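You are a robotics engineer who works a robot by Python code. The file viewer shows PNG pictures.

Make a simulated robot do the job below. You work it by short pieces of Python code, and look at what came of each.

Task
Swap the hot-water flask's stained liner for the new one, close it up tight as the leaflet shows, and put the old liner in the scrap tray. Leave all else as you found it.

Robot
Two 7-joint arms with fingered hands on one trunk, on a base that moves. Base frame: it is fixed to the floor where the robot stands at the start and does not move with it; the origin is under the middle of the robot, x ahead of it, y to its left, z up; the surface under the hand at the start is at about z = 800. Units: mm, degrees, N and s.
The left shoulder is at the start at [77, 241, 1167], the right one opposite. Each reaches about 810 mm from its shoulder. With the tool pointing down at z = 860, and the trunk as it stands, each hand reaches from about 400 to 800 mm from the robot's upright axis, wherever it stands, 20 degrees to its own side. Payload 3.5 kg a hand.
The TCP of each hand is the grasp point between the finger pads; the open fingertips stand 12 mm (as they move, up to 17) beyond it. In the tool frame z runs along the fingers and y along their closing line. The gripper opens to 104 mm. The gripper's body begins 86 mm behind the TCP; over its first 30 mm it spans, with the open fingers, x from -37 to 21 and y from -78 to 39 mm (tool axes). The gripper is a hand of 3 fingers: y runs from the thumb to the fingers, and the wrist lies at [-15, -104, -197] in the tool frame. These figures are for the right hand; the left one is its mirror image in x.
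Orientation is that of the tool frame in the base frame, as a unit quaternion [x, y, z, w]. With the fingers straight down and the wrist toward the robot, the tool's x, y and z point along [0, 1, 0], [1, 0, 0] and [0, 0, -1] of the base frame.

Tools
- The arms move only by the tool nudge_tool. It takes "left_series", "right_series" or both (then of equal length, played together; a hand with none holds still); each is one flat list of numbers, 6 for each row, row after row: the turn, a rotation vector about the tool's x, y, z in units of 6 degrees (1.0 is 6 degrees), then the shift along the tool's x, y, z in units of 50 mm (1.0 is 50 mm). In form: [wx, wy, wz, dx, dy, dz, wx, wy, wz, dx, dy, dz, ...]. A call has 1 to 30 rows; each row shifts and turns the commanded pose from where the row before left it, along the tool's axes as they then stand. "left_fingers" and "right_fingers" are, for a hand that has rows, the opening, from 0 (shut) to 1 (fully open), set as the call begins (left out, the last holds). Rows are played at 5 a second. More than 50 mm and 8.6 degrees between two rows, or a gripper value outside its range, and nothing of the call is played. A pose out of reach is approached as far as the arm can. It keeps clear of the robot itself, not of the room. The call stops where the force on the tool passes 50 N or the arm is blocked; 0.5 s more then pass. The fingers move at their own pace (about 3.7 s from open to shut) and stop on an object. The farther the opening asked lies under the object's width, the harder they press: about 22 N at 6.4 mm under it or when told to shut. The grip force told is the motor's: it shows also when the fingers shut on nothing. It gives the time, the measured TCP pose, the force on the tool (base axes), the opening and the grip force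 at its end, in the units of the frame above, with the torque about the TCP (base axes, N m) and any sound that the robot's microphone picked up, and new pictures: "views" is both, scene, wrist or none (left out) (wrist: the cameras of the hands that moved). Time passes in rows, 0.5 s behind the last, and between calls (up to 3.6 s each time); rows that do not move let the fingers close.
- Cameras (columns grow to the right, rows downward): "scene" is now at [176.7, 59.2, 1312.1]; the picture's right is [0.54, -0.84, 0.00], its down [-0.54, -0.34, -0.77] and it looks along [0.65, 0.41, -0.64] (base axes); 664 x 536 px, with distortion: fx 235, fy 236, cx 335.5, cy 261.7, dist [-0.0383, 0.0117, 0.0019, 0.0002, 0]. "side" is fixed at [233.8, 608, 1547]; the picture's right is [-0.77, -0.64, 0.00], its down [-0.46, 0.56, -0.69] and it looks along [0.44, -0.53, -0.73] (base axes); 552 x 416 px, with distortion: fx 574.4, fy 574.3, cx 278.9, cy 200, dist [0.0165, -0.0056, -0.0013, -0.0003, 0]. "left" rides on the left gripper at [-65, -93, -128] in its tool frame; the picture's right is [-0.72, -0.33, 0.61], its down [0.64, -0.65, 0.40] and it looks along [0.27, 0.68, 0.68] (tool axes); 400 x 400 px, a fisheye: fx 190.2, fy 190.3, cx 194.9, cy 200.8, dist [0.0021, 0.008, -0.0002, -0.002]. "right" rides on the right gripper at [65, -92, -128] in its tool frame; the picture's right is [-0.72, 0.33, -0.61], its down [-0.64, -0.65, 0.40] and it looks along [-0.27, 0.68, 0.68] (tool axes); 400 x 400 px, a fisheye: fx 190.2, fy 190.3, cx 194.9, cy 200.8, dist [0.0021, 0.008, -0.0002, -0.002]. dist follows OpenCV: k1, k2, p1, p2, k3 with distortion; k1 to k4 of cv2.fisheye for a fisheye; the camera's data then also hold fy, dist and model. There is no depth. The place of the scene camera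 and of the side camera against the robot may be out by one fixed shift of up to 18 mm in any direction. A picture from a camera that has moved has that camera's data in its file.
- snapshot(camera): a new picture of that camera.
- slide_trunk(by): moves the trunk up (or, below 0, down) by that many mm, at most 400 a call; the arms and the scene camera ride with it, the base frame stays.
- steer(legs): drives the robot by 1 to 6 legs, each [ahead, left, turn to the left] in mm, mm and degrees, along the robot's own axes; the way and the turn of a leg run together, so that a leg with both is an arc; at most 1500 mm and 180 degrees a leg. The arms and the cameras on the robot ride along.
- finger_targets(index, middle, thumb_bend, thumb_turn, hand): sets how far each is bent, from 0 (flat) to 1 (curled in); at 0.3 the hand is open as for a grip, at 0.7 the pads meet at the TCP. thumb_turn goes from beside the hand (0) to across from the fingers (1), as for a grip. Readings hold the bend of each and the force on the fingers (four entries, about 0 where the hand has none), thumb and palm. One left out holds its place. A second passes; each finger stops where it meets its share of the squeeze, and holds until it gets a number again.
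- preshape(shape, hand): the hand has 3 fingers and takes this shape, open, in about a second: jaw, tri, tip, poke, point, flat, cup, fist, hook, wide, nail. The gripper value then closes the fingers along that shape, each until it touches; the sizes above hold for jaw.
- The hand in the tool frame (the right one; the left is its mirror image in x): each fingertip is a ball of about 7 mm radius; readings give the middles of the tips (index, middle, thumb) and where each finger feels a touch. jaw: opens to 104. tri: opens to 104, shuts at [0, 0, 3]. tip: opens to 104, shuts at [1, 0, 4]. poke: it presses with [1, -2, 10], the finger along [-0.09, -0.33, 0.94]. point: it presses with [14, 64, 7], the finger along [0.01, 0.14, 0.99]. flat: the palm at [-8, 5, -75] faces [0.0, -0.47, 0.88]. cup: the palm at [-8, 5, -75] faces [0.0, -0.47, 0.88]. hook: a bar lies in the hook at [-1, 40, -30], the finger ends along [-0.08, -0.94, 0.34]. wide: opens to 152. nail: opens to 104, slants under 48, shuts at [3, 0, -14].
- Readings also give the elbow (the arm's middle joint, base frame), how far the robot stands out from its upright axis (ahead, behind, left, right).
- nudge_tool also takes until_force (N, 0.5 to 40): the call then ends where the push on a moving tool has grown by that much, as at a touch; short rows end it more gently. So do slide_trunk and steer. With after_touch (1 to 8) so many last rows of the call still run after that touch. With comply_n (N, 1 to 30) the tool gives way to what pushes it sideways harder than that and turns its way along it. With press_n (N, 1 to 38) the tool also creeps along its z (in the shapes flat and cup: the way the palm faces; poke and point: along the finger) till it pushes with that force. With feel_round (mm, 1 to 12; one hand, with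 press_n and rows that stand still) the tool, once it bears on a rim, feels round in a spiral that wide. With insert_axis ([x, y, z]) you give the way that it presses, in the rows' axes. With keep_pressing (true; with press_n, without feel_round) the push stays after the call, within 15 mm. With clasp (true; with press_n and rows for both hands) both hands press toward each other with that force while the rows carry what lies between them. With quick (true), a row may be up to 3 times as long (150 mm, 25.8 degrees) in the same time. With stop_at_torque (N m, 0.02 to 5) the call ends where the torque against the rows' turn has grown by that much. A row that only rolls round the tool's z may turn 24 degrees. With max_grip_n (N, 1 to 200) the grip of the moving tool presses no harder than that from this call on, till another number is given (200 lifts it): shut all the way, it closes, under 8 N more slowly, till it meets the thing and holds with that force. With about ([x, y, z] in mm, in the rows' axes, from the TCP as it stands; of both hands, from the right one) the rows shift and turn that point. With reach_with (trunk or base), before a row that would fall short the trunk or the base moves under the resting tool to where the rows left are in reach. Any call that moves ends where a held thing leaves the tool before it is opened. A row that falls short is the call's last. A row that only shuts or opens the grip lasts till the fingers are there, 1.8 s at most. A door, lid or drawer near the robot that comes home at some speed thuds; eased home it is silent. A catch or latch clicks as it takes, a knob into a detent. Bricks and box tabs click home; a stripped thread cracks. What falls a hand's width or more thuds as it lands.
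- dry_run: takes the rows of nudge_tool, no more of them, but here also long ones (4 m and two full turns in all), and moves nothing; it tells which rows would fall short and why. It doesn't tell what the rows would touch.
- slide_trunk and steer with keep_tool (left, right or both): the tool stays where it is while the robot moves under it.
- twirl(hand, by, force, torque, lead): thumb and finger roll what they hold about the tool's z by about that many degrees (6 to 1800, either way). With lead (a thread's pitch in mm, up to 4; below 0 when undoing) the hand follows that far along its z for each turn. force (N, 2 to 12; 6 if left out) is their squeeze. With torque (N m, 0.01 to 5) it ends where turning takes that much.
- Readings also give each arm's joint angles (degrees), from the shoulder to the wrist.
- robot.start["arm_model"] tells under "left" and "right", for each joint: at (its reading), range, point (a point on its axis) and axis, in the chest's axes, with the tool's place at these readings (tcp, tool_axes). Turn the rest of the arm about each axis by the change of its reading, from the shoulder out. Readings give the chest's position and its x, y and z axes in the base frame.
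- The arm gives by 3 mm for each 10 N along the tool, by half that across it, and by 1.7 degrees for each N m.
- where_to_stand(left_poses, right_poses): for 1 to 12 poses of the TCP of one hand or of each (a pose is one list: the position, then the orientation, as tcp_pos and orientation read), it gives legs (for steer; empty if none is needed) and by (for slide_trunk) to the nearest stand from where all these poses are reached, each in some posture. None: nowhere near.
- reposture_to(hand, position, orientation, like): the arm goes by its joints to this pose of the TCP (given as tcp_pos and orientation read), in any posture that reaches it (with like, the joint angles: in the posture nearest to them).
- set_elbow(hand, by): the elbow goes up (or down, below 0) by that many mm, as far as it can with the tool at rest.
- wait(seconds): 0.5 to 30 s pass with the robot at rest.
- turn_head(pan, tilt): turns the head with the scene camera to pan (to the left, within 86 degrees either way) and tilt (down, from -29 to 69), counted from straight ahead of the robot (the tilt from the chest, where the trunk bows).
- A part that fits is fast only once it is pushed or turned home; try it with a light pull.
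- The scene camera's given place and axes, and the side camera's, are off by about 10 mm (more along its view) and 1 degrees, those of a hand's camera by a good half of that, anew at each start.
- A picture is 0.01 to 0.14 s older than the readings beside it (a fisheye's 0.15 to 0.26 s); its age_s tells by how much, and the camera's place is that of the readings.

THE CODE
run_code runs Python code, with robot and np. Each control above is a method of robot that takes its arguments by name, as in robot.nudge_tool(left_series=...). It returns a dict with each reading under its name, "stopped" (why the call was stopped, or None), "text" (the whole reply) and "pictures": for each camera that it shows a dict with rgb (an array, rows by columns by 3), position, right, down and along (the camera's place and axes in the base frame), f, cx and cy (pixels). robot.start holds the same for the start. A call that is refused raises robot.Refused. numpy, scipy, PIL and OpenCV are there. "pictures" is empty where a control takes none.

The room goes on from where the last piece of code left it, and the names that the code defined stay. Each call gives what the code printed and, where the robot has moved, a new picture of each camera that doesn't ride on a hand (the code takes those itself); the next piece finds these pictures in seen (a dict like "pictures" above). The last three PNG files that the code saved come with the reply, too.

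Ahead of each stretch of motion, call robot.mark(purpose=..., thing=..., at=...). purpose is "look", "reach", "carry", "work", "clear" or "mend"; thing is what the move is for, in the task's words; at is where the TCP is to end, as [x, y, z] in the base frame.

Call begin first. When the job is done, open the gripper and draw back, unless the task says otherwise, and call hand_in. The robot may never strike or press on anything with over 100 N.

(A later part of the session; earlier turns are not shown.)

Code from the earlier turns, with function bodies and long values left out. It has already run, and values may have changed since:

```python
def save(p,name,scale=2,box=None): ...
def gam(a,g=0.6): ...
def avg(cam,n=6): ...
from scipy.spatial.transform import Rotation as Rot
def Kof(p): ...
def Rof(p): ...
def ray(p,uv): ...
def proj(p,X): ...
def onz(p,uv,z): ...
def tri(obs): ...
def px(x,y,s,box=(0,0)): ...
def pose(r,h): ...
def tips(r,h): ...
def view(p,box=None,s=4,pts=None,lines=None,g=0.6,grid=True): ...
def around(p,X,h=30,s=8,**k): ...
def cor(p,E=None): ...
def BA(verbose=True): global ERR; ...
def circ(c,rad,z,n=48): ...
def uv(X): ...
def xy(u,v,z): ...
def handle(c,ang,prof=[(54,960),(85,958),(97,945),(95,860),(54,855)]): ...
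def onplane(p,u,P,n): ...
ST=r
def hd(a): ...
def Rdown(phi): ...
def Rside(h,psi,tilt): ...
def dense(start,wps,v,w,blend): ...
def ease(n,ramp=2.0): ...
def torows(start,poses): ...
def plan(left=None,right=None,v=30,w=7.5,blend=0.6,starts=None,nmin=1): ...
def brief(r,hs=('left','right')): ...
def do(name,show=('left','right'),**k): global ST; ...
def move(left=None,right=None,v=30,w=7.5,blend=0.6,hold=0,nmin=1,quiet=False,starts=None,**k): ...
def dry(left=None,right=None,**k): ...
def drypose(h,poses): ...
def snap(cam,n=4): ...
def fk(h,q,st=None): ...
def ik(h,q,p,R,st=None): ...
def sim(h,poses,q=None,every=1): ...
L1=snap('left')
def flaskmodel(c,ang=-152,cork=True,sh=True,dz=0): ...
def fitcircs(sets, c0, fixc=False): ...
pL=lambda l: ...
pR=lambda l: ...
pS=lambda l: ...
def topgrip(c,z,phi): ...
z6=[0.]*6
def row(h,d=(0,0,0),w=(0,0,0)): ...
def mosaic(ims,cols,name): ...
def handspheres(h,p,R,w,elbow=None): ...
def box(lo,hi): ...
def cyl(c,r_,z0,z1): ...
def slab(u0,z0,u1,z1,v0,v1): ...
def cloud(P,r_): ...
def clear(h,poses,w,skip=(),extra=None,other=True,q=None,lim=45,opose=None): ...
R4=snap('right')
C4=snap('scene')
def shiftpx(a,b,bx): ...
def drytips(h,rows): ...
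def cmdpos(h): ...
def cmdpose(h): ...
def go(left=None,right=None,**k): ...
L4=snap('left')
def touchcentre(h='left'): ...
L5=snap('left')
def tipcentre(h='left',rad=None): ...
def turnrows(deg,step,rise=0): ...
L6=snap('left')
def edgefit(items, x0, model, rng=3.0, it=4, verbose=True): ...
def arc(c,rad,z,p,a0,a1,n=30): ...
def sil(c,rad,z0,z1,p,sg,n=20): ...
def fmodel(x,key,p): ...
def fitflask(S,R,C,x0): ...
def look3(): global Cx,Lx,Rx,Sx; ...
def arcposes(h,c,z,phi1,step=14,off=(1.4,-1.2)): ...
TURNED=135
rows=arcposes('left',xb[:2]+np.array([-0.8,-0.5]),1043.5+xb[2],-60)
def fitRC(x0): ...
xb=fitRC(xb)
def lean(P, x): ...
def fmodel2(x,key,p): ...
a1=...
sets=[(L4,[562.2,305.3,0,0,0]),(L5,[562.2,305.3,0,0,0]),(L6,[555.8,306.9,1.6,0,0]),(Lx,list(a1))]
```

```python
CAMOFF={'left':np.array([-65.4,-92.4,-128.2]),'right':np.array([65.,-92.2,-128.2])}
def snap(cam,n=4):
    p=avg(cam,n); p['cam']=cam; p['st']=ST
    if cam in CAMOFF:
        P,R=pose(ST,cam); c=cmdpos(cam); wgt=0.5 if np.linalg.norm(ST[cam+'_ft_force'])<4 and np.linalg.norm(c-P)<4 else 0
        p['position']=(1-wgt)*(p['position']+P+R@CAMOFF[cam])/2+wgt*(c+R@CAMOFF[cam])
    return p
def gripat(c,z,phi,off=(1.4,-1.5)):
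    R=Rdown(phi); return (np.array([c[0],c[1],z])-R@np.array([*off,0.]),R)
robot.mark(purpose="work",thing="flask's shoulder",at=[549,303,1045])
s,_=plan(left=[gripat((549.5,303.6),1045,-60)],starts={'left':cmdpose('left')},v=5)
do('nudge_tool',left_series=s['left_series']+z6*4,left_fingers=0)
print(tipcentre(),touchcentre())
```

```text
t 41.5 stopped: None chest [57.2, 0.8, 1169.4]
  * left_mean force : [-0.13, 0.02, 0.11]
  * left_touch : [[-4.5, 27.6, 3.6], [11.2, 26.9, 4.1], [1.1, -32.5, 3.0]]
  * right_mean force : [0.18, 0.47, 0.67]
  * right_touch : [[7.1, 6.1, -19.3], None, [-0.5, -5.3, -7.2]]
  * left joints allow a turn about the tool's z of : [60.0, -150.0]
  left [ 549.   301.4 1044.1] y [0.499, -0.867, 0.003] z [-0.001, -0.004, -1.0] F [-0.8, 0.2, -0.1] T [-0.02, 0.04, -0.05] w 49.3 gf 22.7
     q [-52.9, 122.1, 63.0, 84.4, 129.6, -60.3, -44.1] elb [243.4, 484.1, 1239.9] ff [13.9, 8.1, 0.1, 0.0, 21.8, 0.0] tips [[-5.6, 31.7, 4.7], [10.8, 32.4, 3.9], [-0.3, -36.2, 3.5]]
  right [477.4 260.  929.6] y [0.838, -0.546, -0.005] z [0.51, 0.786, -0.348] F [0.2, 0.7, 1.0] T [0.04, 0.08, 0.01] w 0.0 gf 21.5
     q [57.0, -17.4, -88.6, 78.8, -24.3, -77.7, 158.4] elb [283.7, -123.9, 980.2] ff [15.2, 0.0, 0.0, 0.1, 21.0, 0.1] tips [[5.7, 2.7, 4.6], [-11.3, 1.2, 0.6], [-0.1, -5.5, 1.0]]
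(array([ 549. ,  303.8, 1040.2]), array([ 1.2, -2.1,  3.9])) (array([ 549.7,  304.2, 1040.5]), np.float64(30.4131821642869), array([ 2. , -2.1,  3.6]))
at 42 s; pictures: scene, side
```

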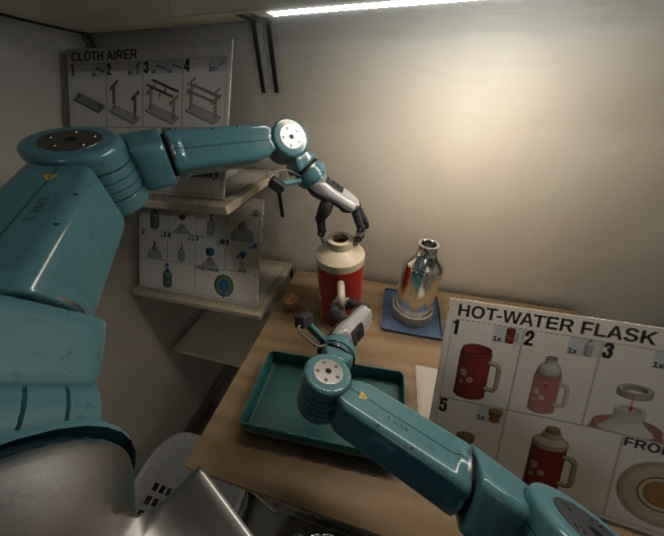

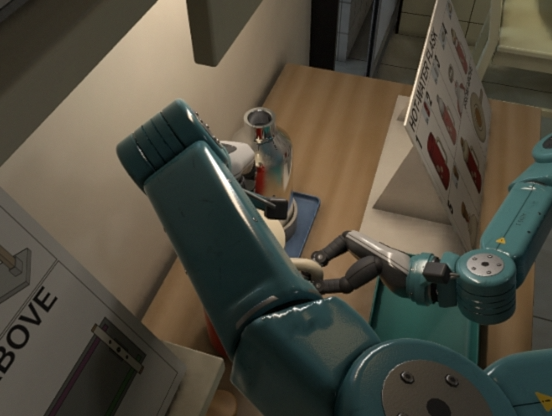

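```python
c=tipcentre()[1]
rows=turnrows(135,12,3.4)
do('nudge_tool',left_series=rows+z6*2,about=[float(c[0]),float(c[1]),0],stop_at_torque=0.8)
TURNED+=135
look3(); xb=fitflask(Sx,Rx,Cx,[549.5,303.8,3.3]); print(tipcentre())
mosaic([view(cor(Sx),(170,190,330,380),4.5),view(cor(Rx),(40,100,250,320),4)],2,'a.png')
```

```text
t 44.8 stopped: None chest [57.6, 1.0, 1169.3]
  * left_mean force : [-2.18, -1.39, -8.08]
  * left_touch : [[-4.4, 27.1, 4.4], [11.3, 27.4, 4.0], [2.7, -32.8, 3.2]]
  * right_mean force : [1.84, 1.42, 2.51]
  * right_touch : [[6.0, 7.3, -18.9], None, [-0.8, -4.5, -7.3]]
  * left joints allow a turn about the tool's z of : [190.0, -10.0]
  left [ 551.   305.  1046.9] y [0.262, 0.965, -0.002] z [-0.0, -0.002, -1.0] F [-2.6, -0.4, -6.1] T [-0.01, 0.0, -0.03] w 48.7 gf 22.1
     q [-45.0, 146.9, 51.9, 93.2, 88.6, -94.3, 123.9] elb [300.2, 384.6, 1309.3] ff [12.9, 8.3, 0.1, 0.0, 22.2, 0.0] tips [[-4.9, 30.7, 3.6], [12.6, 31.3, 4.1], [1.4, -36.3, 2.7]]
  right [478.  260.5 929.7] y [0.838, -0.546, -0.006] z [0.509, 0.786, -0.35] F [1.9, 1.6, 2.4] T [0.01, 0.08, 0.07] w 0.0 gf 21.9
     q [57.0, -17.5, -88.6, 78.8, -24.2, -77.6, 158.3] elb [283.8, -121.7, 978.0] ff [15.7, 0.1, 0.0, 0.0, 21.7, 0.0] tips [[5.5, 3.4, 4.0], [-11.3, 1.2, 0.6], [-0.1, -5.5, 1.0]]
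fit [550.48, 303.51, 0.83] med 0.39 n 221
(array([ 547.8,  303.1, 1043.6]), array([ 2.6, -2.6,  3.3]))
at 45 s; pictures: scene, side, a.png
```

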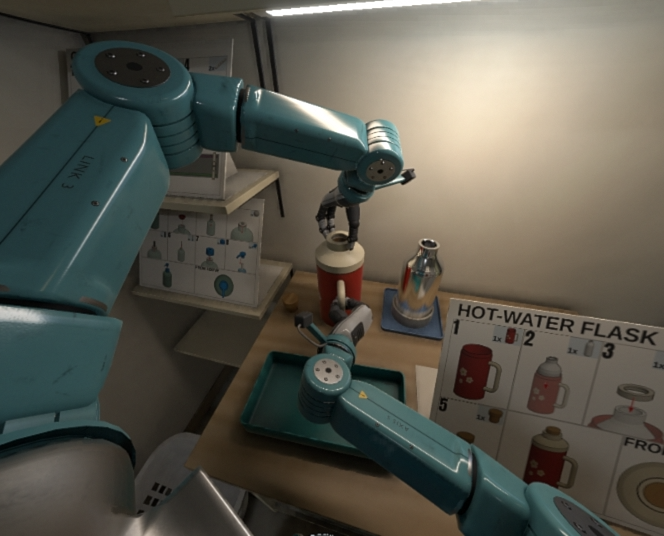

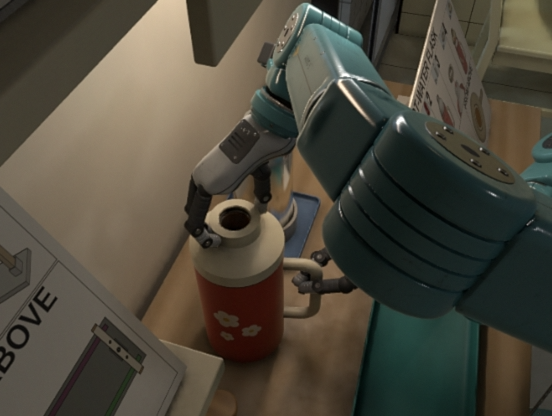

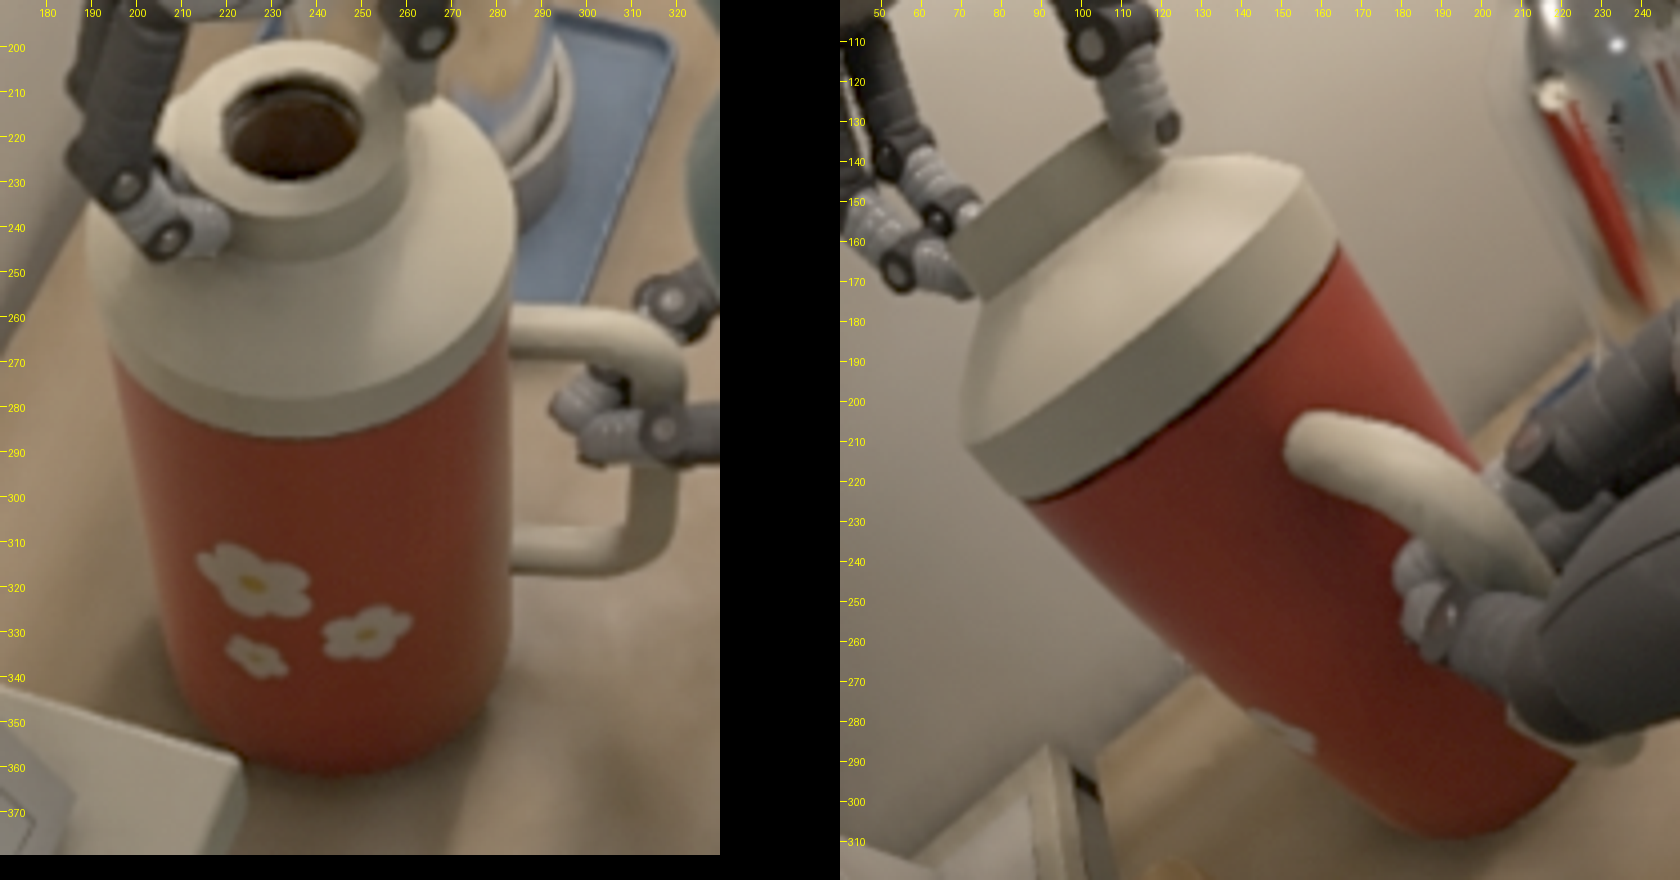

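```python
def fm3(x,key,p): return fmodel2(np.r_[x,0,0],key,p)
def fit3(x0,side=True): return edgefit([(Rx,k) for k in('rim','l','r','bot','top')]+[(Cx,k) for k in('l','r','hole')]+([(Sx,k) for k in('rim','l','hole','low')] if side else []),x0,fm3)
xb=fit3([549,303.5,3])
do('nudge_tool',show=None,left_series=row('left',(0,0,-1.5))+z6*3,left_fingers=0.73)
look3(); xb=fit3(xb)
def stroke(xb,rise,deg=135,phi0=-60):
    rows=arcposes('left',xb[:2],1043+xb[2],phi0,off=(1.4,-2))
    do('nudge_tool',show=None,left_series=rows)
    do('nudge_tool',show=('left',),left_series=z6*4,left_fingers=0); print(tipcentre())
    if ST['left_grip_width']<44 or np.linalg.norm(ST['left_ft_force'])>6: return
    c=tipcentre()[1]
    do('nudge_tool',left_series=turnrows(deg,12,rise)+z6*2,about=[float(c[0]),float(c[1]),0],stop_at_torque=0.8); print(tipcentre())
if np.linalg.norm(xb[:2]-[549,303.5])<3:
    stroke(xb,2.2); TURNED+=135
    look3(); xb=fit3(xb+[0,0,1.3])
mosaic([view(cor(Sx),(170,190,330,380),4.5),view(cor(Rx),(40,100,250,320),4)],2,'a.png')
```

```text
fit [550.0, 303.32, 1.62] med 0.41 n 311
fit [549.62, 302.53, 1.61] med 0.43 n 321
t 51.5 stopped: None chest [57.1, -0.4, 1166.9]
  * left_mean force : [0.11, 0.17, -0.18]
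  * left_touch : [[-4.9, 27.3, 4.4], [9.4, 26.8, 4.0], [-0.5, -32.0, 2.2]]
  * right_mean force : [0.2, 0.62, 2.75]
  * right_touch : [[5.9, 6.7, -19.7], None, [-2.2, -4.6, -7.8]]
  * left joints allow a turn about the tool's z of : [60.0, -150.0]
  left [ 549.9  301.8 1045. ] y [0.506, -0.863, 0.001] z [-0.001, -0.002, -1.0] F [0.1, -1.1, 0.0] T [0.01, 0.01, 0.0] w 49.7 gf 21.5
     q [-52.2, 122.1, 62.4, 84.6, 129.7, -60.0, -43.8] elb [243.3, 482.5, 1241.1] ff [13.9, 7.4, 0.2, 0.1, 21.3, 0.0] tips [[-6.7, 31.3, 4.4], [10.7, 30.7, 4.3], [0.1, -37.5, 2.3]]
(array([ 549.2,  305.1, 1041.7]), array([ 1. , -3.2,  3.3]))
t 54.8 stopped: None chest [57.0, -0.4, 1167.3]
  * left_mean force : [-3.83, -1.56, -0.94]
  * left_touch : [[-4.9, 25.7, 3.5], [9.1, 26.0, 4.2], [1.9, -32.8, 3.5]]
  * right_mean force : [3.28, 2.2, 0.11]
  * right_touch : [[9.1, 7.0, -20.5], None, [-1.5, -6.1, -12.0]]
  * left joints allow a turn about the tool's z of : [190.0, -20.0]
  left [ 551.   306.  1045.3] y [0.262, 0.965, 0.006] z [0.003, 0.006, -1.0] F [-4.8, -1.3, 0.2] T [-0.11, 0.01, -0.06] w 48.9 gf 22.0
     q [-45.3, 146.8, 52.3, 93.3, 87.8, -94.7, 124.1] elb [304.4, 384.2, 1305.3] ff [12.4, 7.2, 0.1, 0.0, 21.3, 0.1] tips [[-5.7, 29.6, 4.5], [10.9, 30.2, 4.1], [2.0, -38.1, 3.0]]
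  right [477.7 259.3 930.3] y [0.838, -0.546, -0.014] z [0.507, 0.788, -0.349] F [4.6, 2.7, -0.8] T [0.13, 0.23, 0.01] w 0.0 gf 22.1
     q [57.0, -17.5, -88.4, 78.8, -24.0, -77.5, 158.4] elb [284.8, -122.0, 979.9] ff [24.7, 0.0, 0.0, 0.0, 26.7, 0.0] tips [[9.3, 5.0, 4.9], [-11.3, 1.2, 0.6], [-0.2, -3.3, -1.0]]
(array([ 547.7,  302.7, 1041.6]), array([ 2.3, -4.1,  3.6]))
fit [549.68, 303.13, 4.55] med 0.38 n 312
at 55 s; pictures: scene, side, a.png
```

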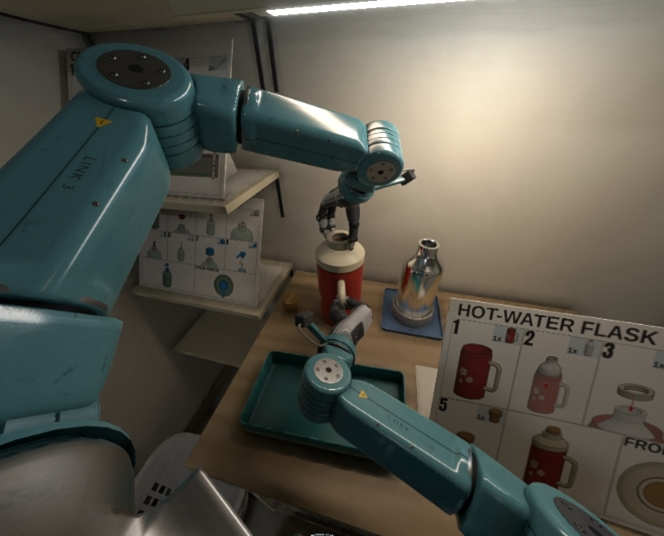

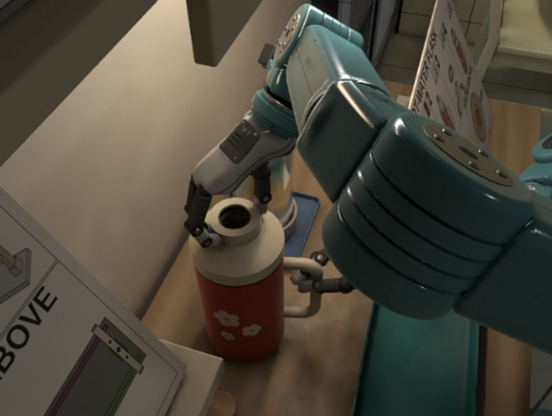

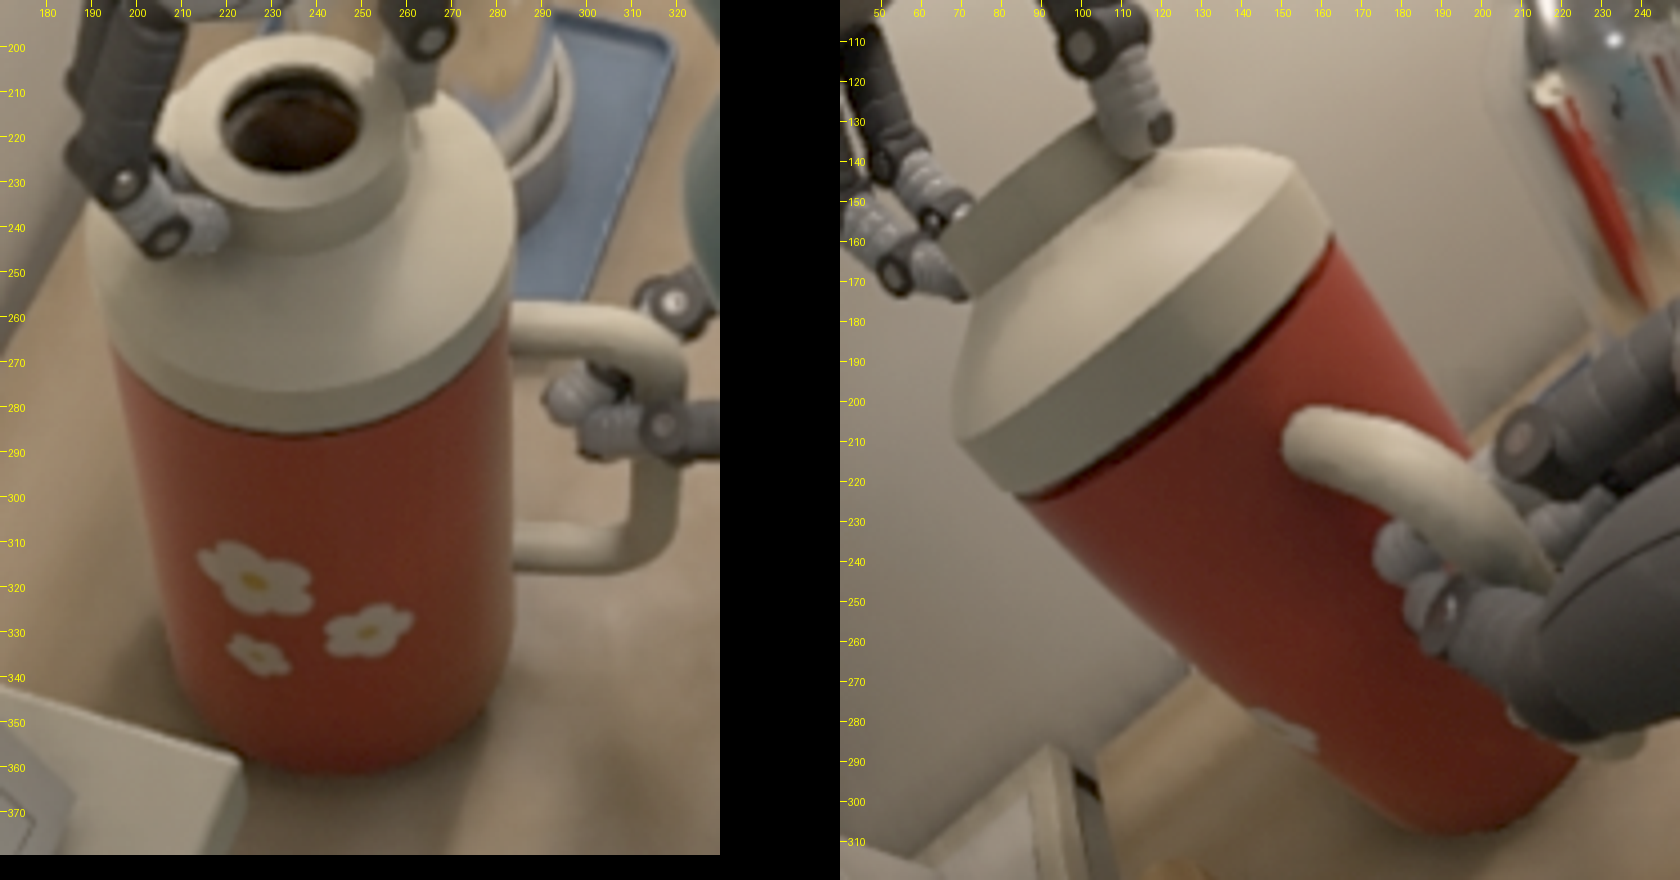

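```python
do('nudge_tool',left_series=row('left',(-0.4,-0.2,1.3))*2+z6*2,until_force=6)
look3(); xb=fit3(xb+[0,0,0.5]); print(tipcentre())
mosaic([view(cor(Sx),(170,190,330,380),4.5),view(cor(Rx),(40,100,250,320),4)],2,'a.png')
```

```text
t 55.8 stopped: None chest [57.3, -0.1, 1167.3]
  * left_mean force : [-3.04, -1.17, -4.19]
  * left_touch : [[-4.9, 26.5, 4.3], [9.2, 26.5, 4.4], [0.0, -34.1, 3.4]]
  * right_mean force : [3.23, 1.67, -0.02]
  * right_touch : [[9.2, 6.8, -20.4], None, [-0.6, -6.1, -12.1]]
  * left joints allow a turn about the tool's z of : [190.0, -20.0]
  left [ 549.8  306.1 1047. ] y [0.262, 0.965, 0.004] z [-0.001, 0.004, -1.0] F [-2.8, -1.6, -4.9] T [-0.14, 0.07, -0.02] w 49.2 gf 22.3
     q [-45.1, 146.7, 52.3, 93.5, 88.0, -94.8, 124.0] elb [302.3, 386.1, 1301.9] ff [13.2, 6.7, 0.1, 0.0, 21.2, 0.0] tips [[-5.7, 29.6, 4.5], [10.9, 30.2, 4.1], [-0.5, -38.3, 3.8]]
  right [477.8 259.4 930.3] y [0.838, -0.545, -0.011] z [0.507, 0.787, -0.35] F [3.1, 1.5, 0.0] T [0.07, 0.2, 0.02] w 0.0 gf 22.1
     q [57.0, -17.5, -88.4, 78.8, -24.1, -77.6, 158.3] elb [286.9, -120.2, 975.5] ff [24.0, 0.0, 0.0, 0.0, 26.6, 0.0] tips [[9.3, 5.0, 4.9], [-11.3, 1.2, 0.6], [-0.2, -3.3, -1.0]]
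fit [550.21, 302.78, 3.79] med 0.39 n 312
(array([ 547.7,  302.3, 1042.9]), array([ 1.1, -4.2,  4. ]))
at 56 s; pictures: scene, side, a.png
```

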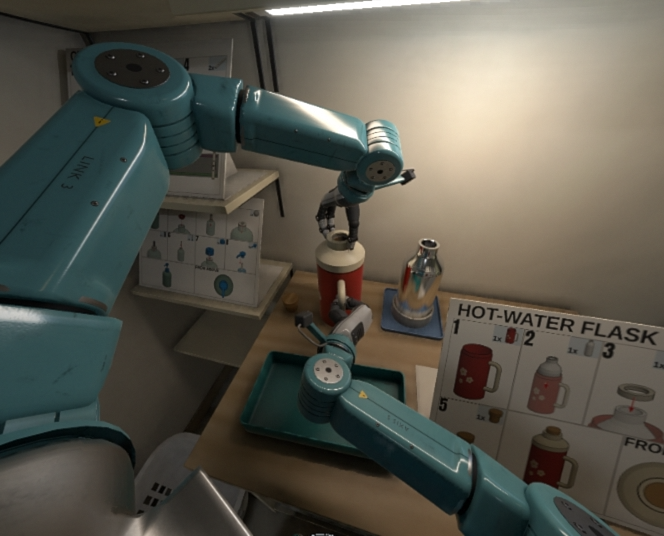

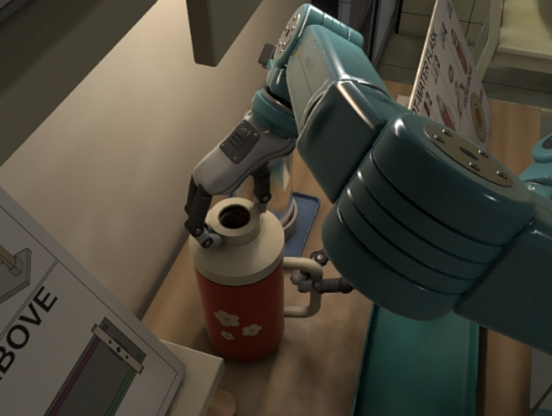

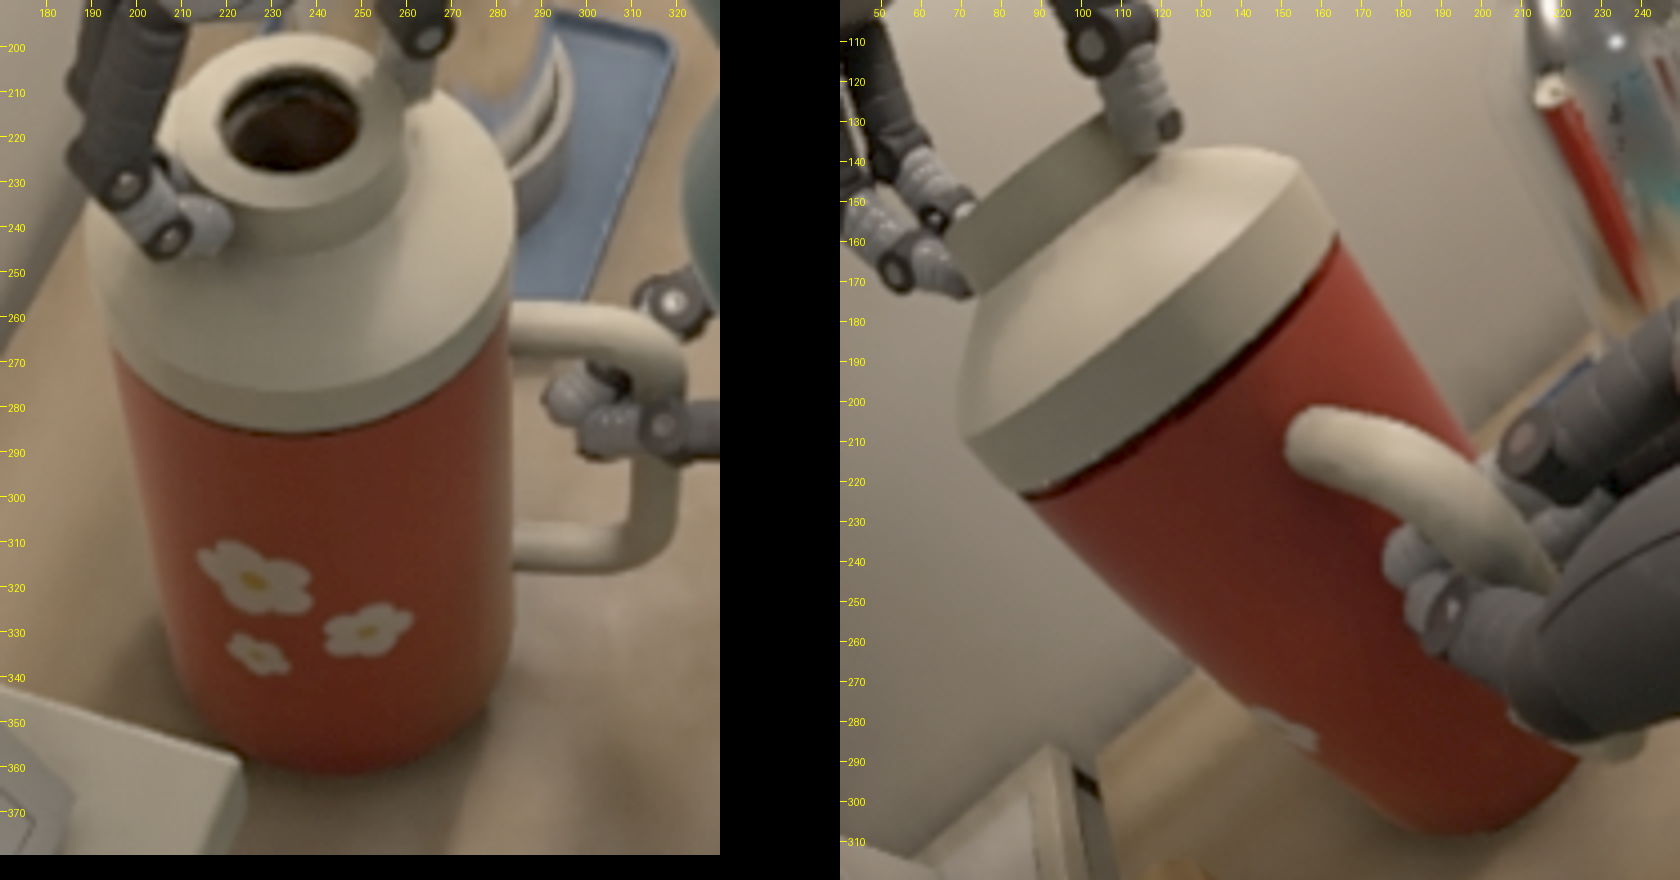

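```python
do('nudge_tool',show=('right',),right_series=z6*2,max_grip_n=9)
do('nudge_tool',left_series=z6,left_fingers=0.73)
look3(); xb=fit3(xb)
if np.linalg.norm(xb[:2]-[549,303.5])<3:
    stroke(np.array([xb[0]-0.7,xb[1],5.3]),3.0); TURNED+=135
    look3(); xb=fit3(np.r_[xb[:2],6])
mosaic([view(cor(Sx),(170,190,330,380),4.5),view(cor(Rx),(40,100,250,320),4)],2,'a.png')
```

```text
t 56.7 stopped: None chest [57.3, -0.2, 1167.3]
  * left_mean force : [-3.15, -1.13, -4.51]
  * left_touch : [[-5.0, 26.0, 3.8], [8.8, 25.5, 3.2], [-0.2, -34.2, 2.6]]
  * right_mean force : [3.11, 1.23, 0.8]
  * right_touch : [[8.3, 7.6, -20.5], None, [-0.2, -4.9, -11.0]]
  * right joints allow a turn about the tool's z of : [20.0, -200.0]
  right [477.6 259.4 930.6] y [0.838, -0.546, -0.006] z [0.509, 0.786, -0.35] F [2.8, 0.6, 0.4] T [0.01, 0.1, 0.04] w 0.5 gf 9.7
     q [57.1, -17.5, -88.5, 78.8, -24.2, -77.6, 158.2] elb [286.9, -120.2, 975.5] ff [10.0, 0.0, 0.0, 0.0, 11.2, 0.0] tips [[6.2, 4.8, 5.1], [-11.2, 1.6, 2.4], [0.3, -3.8, -0.2]]
t 58.9 stopped: None chest [57.1, -0.2, 1167.3]
  * left_mean force : [-0.94, -0.63, -0.35]
  * right_mean force : [1.4, 1.12, 0.09]
  * right_touch : [[7.7, 6.8, -20.0], None, [0.1, -5.3, -8.8]]
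  * left joints allow a turn about the tool's z of : [190.0, -20.0]
  left [ 549.7  306.2 1046.6] y [0.262, 0.965, 0.006] z [-0.001, 0.006, -1.0] F [-0.1, -1.0, -1.1] T [0.05, 0.01, 0.03] w 75.9 gf 0.0
     q [-45.2, 146.7, 52.3, 93.4, 88.0, -94.9, 124.1] elb [302.3, 386.1, 1301.9] ff [0.0, 0.1, 0.0, 0.0, 0.1, 0.0] tips [[-6.2, 44.7, 4.6], [10.5, 44.0, 3.6], [-0.3, -46.3, 3.4]]
  right [477.2 259.1 930.2] y [0.838, -0.546, -0.006] z [0.509, 0.786, -0.35] F [0.6, 0.8, 0.0] T [0.01, 0.05, 0.03] w 0.4 gf 9.1
     q [57.0, -17.5, -88.6, 78.8, -24.2, -77.7, 158.3] elb [282.6, -124.3, 976.2] ff [9.3, 0.0, 0.0, 0.0, 10.3, 0.1] tips [[6.2, 4.8, 5.1], [-11.2, 1.6, 2.4], [-0.3, -4.6, 1.4]]
fit [549.72, 302.14, 3.47] med 0.37 n 327
t 63.6 stopped: None chest [57.2, -0.2, 1167.1]
  * left_mean force : [-0.34, -0.02, 0.11]
  * left_touch : [[-5.0, 27.2, 4.6], [11.4, 27.6, 3.1], [0.2, -32.5, 3.2]]
  * right_mean force : [0.7, 0.4, -0.11]
  * right_touch : [[7.8, 6.8, -19.9], None, [-0.1, -5.3, -8.9]]
  * left joints allow a turn about the tool's z of : [60.0, -150.0]
  left [ 548.9  301.  1047.2] y [0.5, -0.866, 0.005] z [-0.0, -0.006, -1.0] F [-0.6, 0.6, 0.8] T [0.04, 0.03, -0.03] w 49.5 gf 21.8
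     q [-50.7, 122.6, 60.4, 84.6, 131.2, -59.6, -44.5] elb [243.8, 481.0, 1245.6] ff [13.4, 7.7, 0.0, 0.0, 22.1, 0.0] tips [[-5.2, 30.3, 4.6], [10.2, 31.4, 4.4], [0.4, -37.0, 2.5]]
(array([ 548.6,  304.4, 1043.7]), array([ 1.4, -3.1,  3.5]))
t 66.9 stopped: None chest [57.4, -0.1, 1167.4]
  * left_mean force : [-1.78, -0.62, -3.81]
  * left_touch : [[-5.8, 26.4, 3.5], [11.2, 26.9, 3.9], [1.7, -31.8, 2.9]]
  * right_mean force : [1.51, 0.38, 0.46]
  * right_touch : [[7.8, 7.1, -20.0], None, [1.7, -4.7, -8.3]]
  * left joints allow a turn about the tool's z of : [190.0, -10.0]
  left [ 550.8  306.2 1047.9] y [0.26, 0.966, -0.002] z [-0.0, -0.002, -1.0] F [-1.1, -0.5, -3.9] T [0.02, -0.04, -0.06] w 49.0 gf 22.1
     q [-44.3, 147.1, 51.4, 93.1, 89.1, -94.1, 123.8] elb [302.1, 383.8, 1309.4] ff [12.6, 8.2, 0.0, 0.0, 22.0, 0.0] tips [[-5.2, 30.3, 4.6], [10.2, 31.4, 4.4], [0.9, -36.8, 3.5]]
  right [478.8 260.6 929.7] y [0.838, -0.546, -0.006] z [0.509, 0.786, -0.35] F [1.7, 1.0, 0.4] T [0.01, 0.08, 0.05] w 0.5 gf 9.6
     q [57.1, -17.5, -88.6, 78.9, -24.2, -77.7, 158.2] elb [285.2, -124.0, 980.6] ff [9.6, 0.0, 0.0, 0.0, 9.8, 0.1] tips [[6.9, 3.5, 4.9], [-11.2, 1.6, 2.4], [1.4, -5.3, 1.4]]
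(array([ 548.4,  303.8, 1043.9]), array([ 1.7, -3. ,  4. ]))
fit [548.94, 303.51, 4.67] med 0.39 n 311
at 67 s; pictures: scene, side, a.png
```

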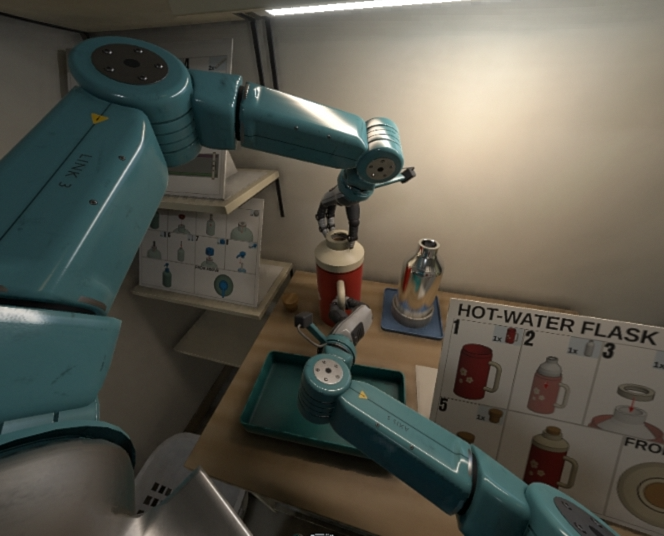

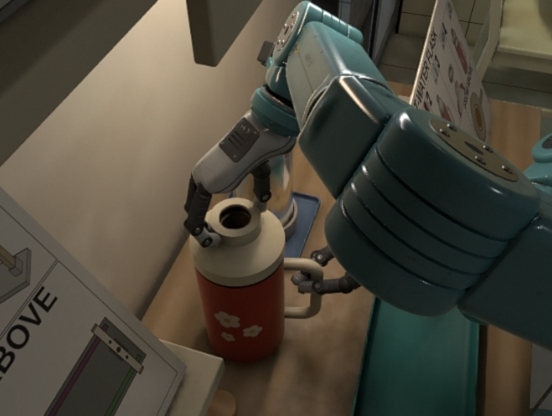

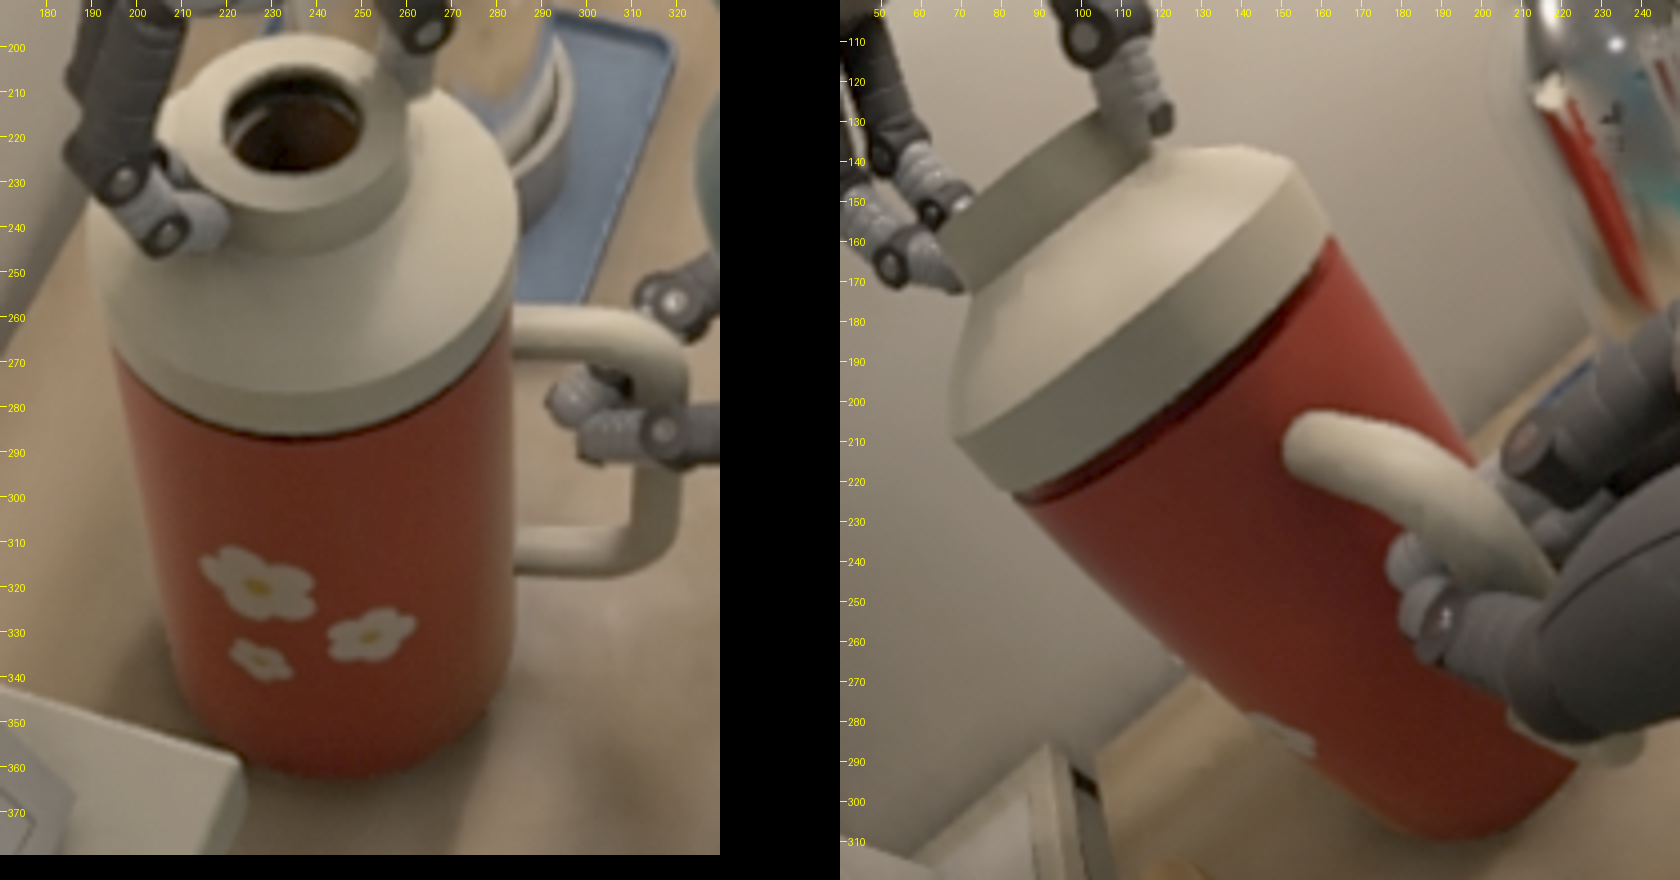

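```python
do('nudge_tool',show=None,left_series=z6,left_fingers=0.7)
look3(); xb=fit3(xb)
if np.linalg.norm(xb[:2]-[549,303.5])<3:
    stroke(np.array([548.6,303.8,6.0]),3.2); TURNED+=135
    look3(); xb=fit3(np.r_[xb[:2],6.5])
mosaic([view(cor(Sx),(170,190,330,380),4.5),view(cor(Rx),(40,100,250,320),4)],2,'a.png')
```

```text
fit [548.45, 303.49, 4.6] med 0.39 n 317
t 74.0 stopped: None chest [57.1, 0.4, 1168.1]
  * left_mean force : [-0.15, -0.08, 0.11]
  * left_touch : [[-4.7, 27.4, 4.1], [9.9, 26.7, 3.2], [0.3, -31.5, 3.6]]
  * right_mean force : [0.4, 0.85, -0.15]
  * right_touch : [[7.6, 6.3, -20.3], None, [0.5, -9.0, -19.0]]
  * left joints allow a turn about the tool's z of : [60.0, -150.0]
  left [ 547.4  300.1 1048.6] y [0.497, -0.868, 0.0] z [0.0, 0.0, -1.0] F [-0.7, 0.5, 0.4] T [0.01, 0.07, -0.01] w 49.5 gf 21.3
     q [-52.2, 121.8, 63.3, 85.0, 129.2, -60.8, -43.4] elb [245.5, 481.3, 1238.7] ff [14.2, 8.1, 0.0, 0.0, 22.1, 0.0] tips [[-6.2, 30.1, 4.1], [10.3, 30.4, 4.0], [0.0, -37.2, 3.0]]
(array([ 546.6,  303.6, 1045.1]), array([ 1. , -3.5,  3.5]))
t 77.4 stopped: None chest [57.3, -0.4, 1168.9]
  * left_mean force : [-1.47, -1.06, -5.75]
  * left_touch : [[-5.0, 26.3, 3.6], [10.0, 25.7, 3.8], [1.2, -32.7, 2.8]]
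  * right_mean force : [1.45, 0.73, 0.57]
  * right_touch : [[7.9, 5.6, -19.8], None, [1.3, -4.6, -7.6]]
  * left joints allow a turn about the tool's z of : [190.0, -20.0]
  left [ 549.2  308.7 1050.5] y [0.26, 0.966, -0.002] z [-0.0, -0.002, -1.0] F [-1.2, -0.7, -6.2] T [0.0, 0.02, -0.05] w 48.2 gf 22.4
     q [-45.6, 145.7, 53.7, 93.6, 87.5, -95.9, 123.6] elb [305.2, 390.6, 1303.6] ff [13.4, 7.5, 0.0, 0.1, 22.0, 0.1] tips [[-6.4, 30.2, 3.4], [10.3, 30.4, 4.0], [0.4, -38.2, 2.6]]
  right [478.9 260.5 929.7] y [0.839, -0.544, -0.005] z [0.508, 0.787, -0.35] F [1.5, 0.5, 1.0] T [-0.06, 0.06, 0.07] w 0.5 gf 8.8
     q [57.0, -17.5, -88.6, 78.8, -24.2, -77.6, 158.3] elb [282.8, -123.5, 978.3] ff [9.3, 0.0, 0.0, 0.0, 9.7, 0.0] tips [[6.9, 3.5, 4.9], [-11.2, 1.6, 2.4], [1.2, -5.2, 1.1]]
(array([ 547. ,  305.2, 1047.4]), array([ 1.2, -4. ,  3.2]))
fit [547.36, 305.25, 6.15] med 0.39 n 319
at 77 s; pictures: scene, side, a.png
```

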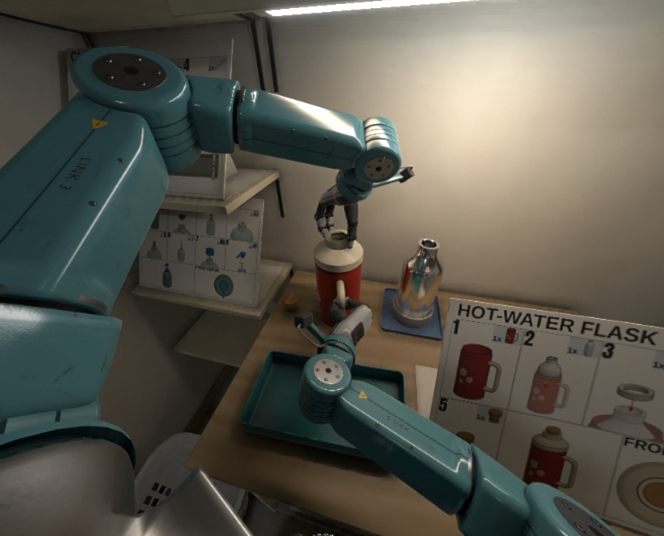

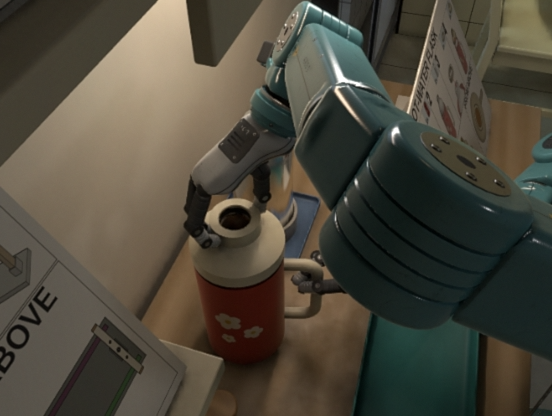

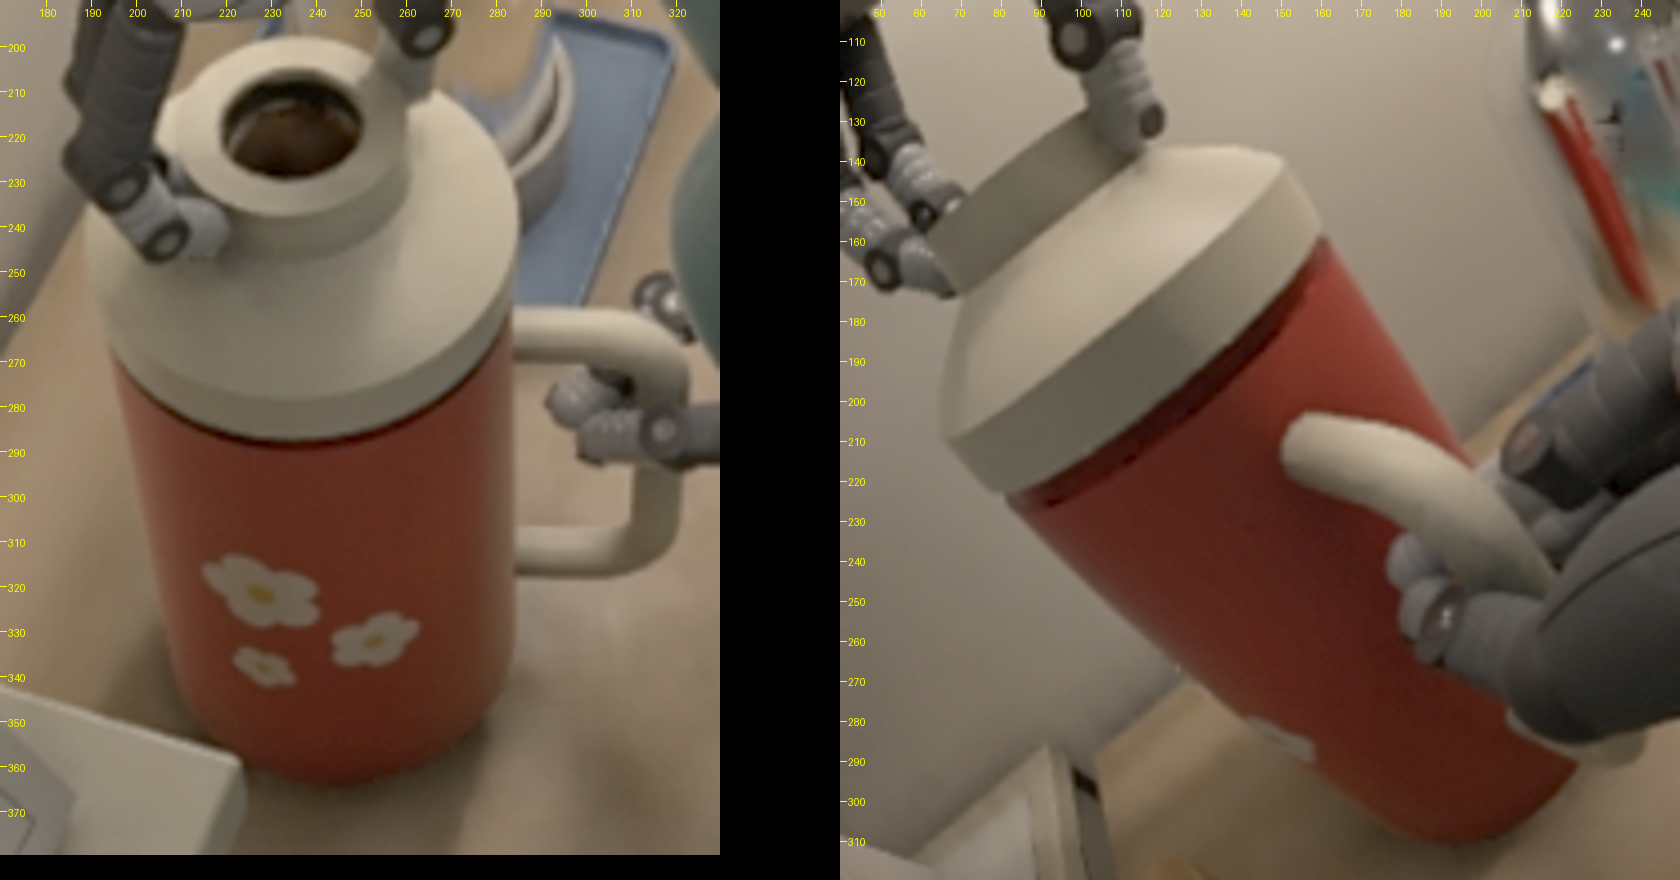

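```python
do('nudge_tool',show=None,left_series=z6,left_fingers=0.7)
look3(); xb=fit3(xb)
if np.linalg.norm(xb[:2]-[548,304.5])<3:
    stroke(np.array([xb[0],xb[1],7.0]),2.4,deg=85); TURNED+=85
    look3(); xb=fit3(np.r_[xb[:2],7.5],side=False)
mosaic([view(cor(Sx),(170,190,330,380),4.5),view(cor(Rx),(40,100,250,320),4)],2,'a.png')
```

```text
fit [547.4, 304.56, 5.84] med 0.39 n 319
t 84.7 stopped: None chest [57.0, -0.4, 1169.2]
  * left_mean force : [0.05, -0.31, 0.25]
  * left_touch : [[-4.8, 27.7, 4.4], [8.7, 27.0, 5.4], [0.2, -31.9, 3.1]]
  * right_mean force : [0.31, 0.53, 0.17]
  * right_touch : [[8.0, 6.1, -21.6], None, [0.4, -9.2, -18.9]]
  * left joints allow a turn about the tool's z of : [60.0, -150.0]
  left [ 546.7  302.  1049.7] y [0.5, -0.866, 0.001] z [0.004, 0.001, -1.0] F [-0.7, 0.2, -0.3] T [-0.01, 0.02, -0.03] w 49.8 gf 21.7
     q [-51.5, 121.7, 62.3, 85.2, 129.6, -60.4, -43.7] elb [237.9, 483.1, 1241.6] ff [13.6, 7.5, 0.1, 0.0, 21.3, 0.0] tips [[-7.6, 30.7, 4.0], [11.1, 31.3, 3.3], [0.4, -36.8, 3.4]]
(array([ 546.2,  305.1, 1046.2]), array([ 1.1, -2.9,  3.5]))
t 87.0 stopped: None chest [57.1, 0.1, 1168.3]
  * left_mean force : [-0.25, -0.17, -0.35]
  * left_touch : [[-5.1, 27.6, 4.6], [10.0, 25.1, 3.9], [-0.5, -33.3, 3.0]]
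  * right_mean force : [1.55, 0.17, -0.24]
  * right_touch : [[7.4, 6.2, -20.9], None, [-1.1, -8.9, -19.5]]
  * left joints allow a turn about the tool's z of : [140.0, -70.0]
  left [ 550.   305.9 1053.6] y [0.907, 0.421, 0.0] z [0.002, -0.004, -1.0] F [0.1, 0.1, -0.1] T [-0.01, 0.01, -0.01] w 49.3 gf 21.4
     q [-30.2, 134.5, 39.1, 109.4, 80.0, -62.3, 84.4] elb [234.5, 442.8, 1325.5] ff [13.1, 7.7, 0.0, 0.1, 21.7, 0.1] tips [[-6.9, 30.0, 4.4], [11.1, 31.3, 3.3], [0.4, -36.8, 3.4]]
  right [478.5 260.6 929.6] y [0.839, -0.544, -0.004] z [0.509, 0.787, -0.348] F [0.6, 0.9, 0.0] T [0.03, 0.07, 0.0] w 0.5 gf 8.2
     q [57.1, -17.5, -88.6, 78.9, -24.2, -77.8, 158.3] elb [284.7, -124.7, 979.6] ff [8.8, 0.0, 0.0, 0.0, 10.0, 0.1] tips [[6.9, 3.5, 4.9], [-11.2, 1.6, 2.4], [0.0, -4.8, 1.3]]
(array([ 546.7,  305.7, 1050. ]), array([ 1.2, -3.1,  3.6]))
fit [543.91, 304.45, 9.22] med 0.39 n 205
at 87 s; pictures: scene, side, a.png
```

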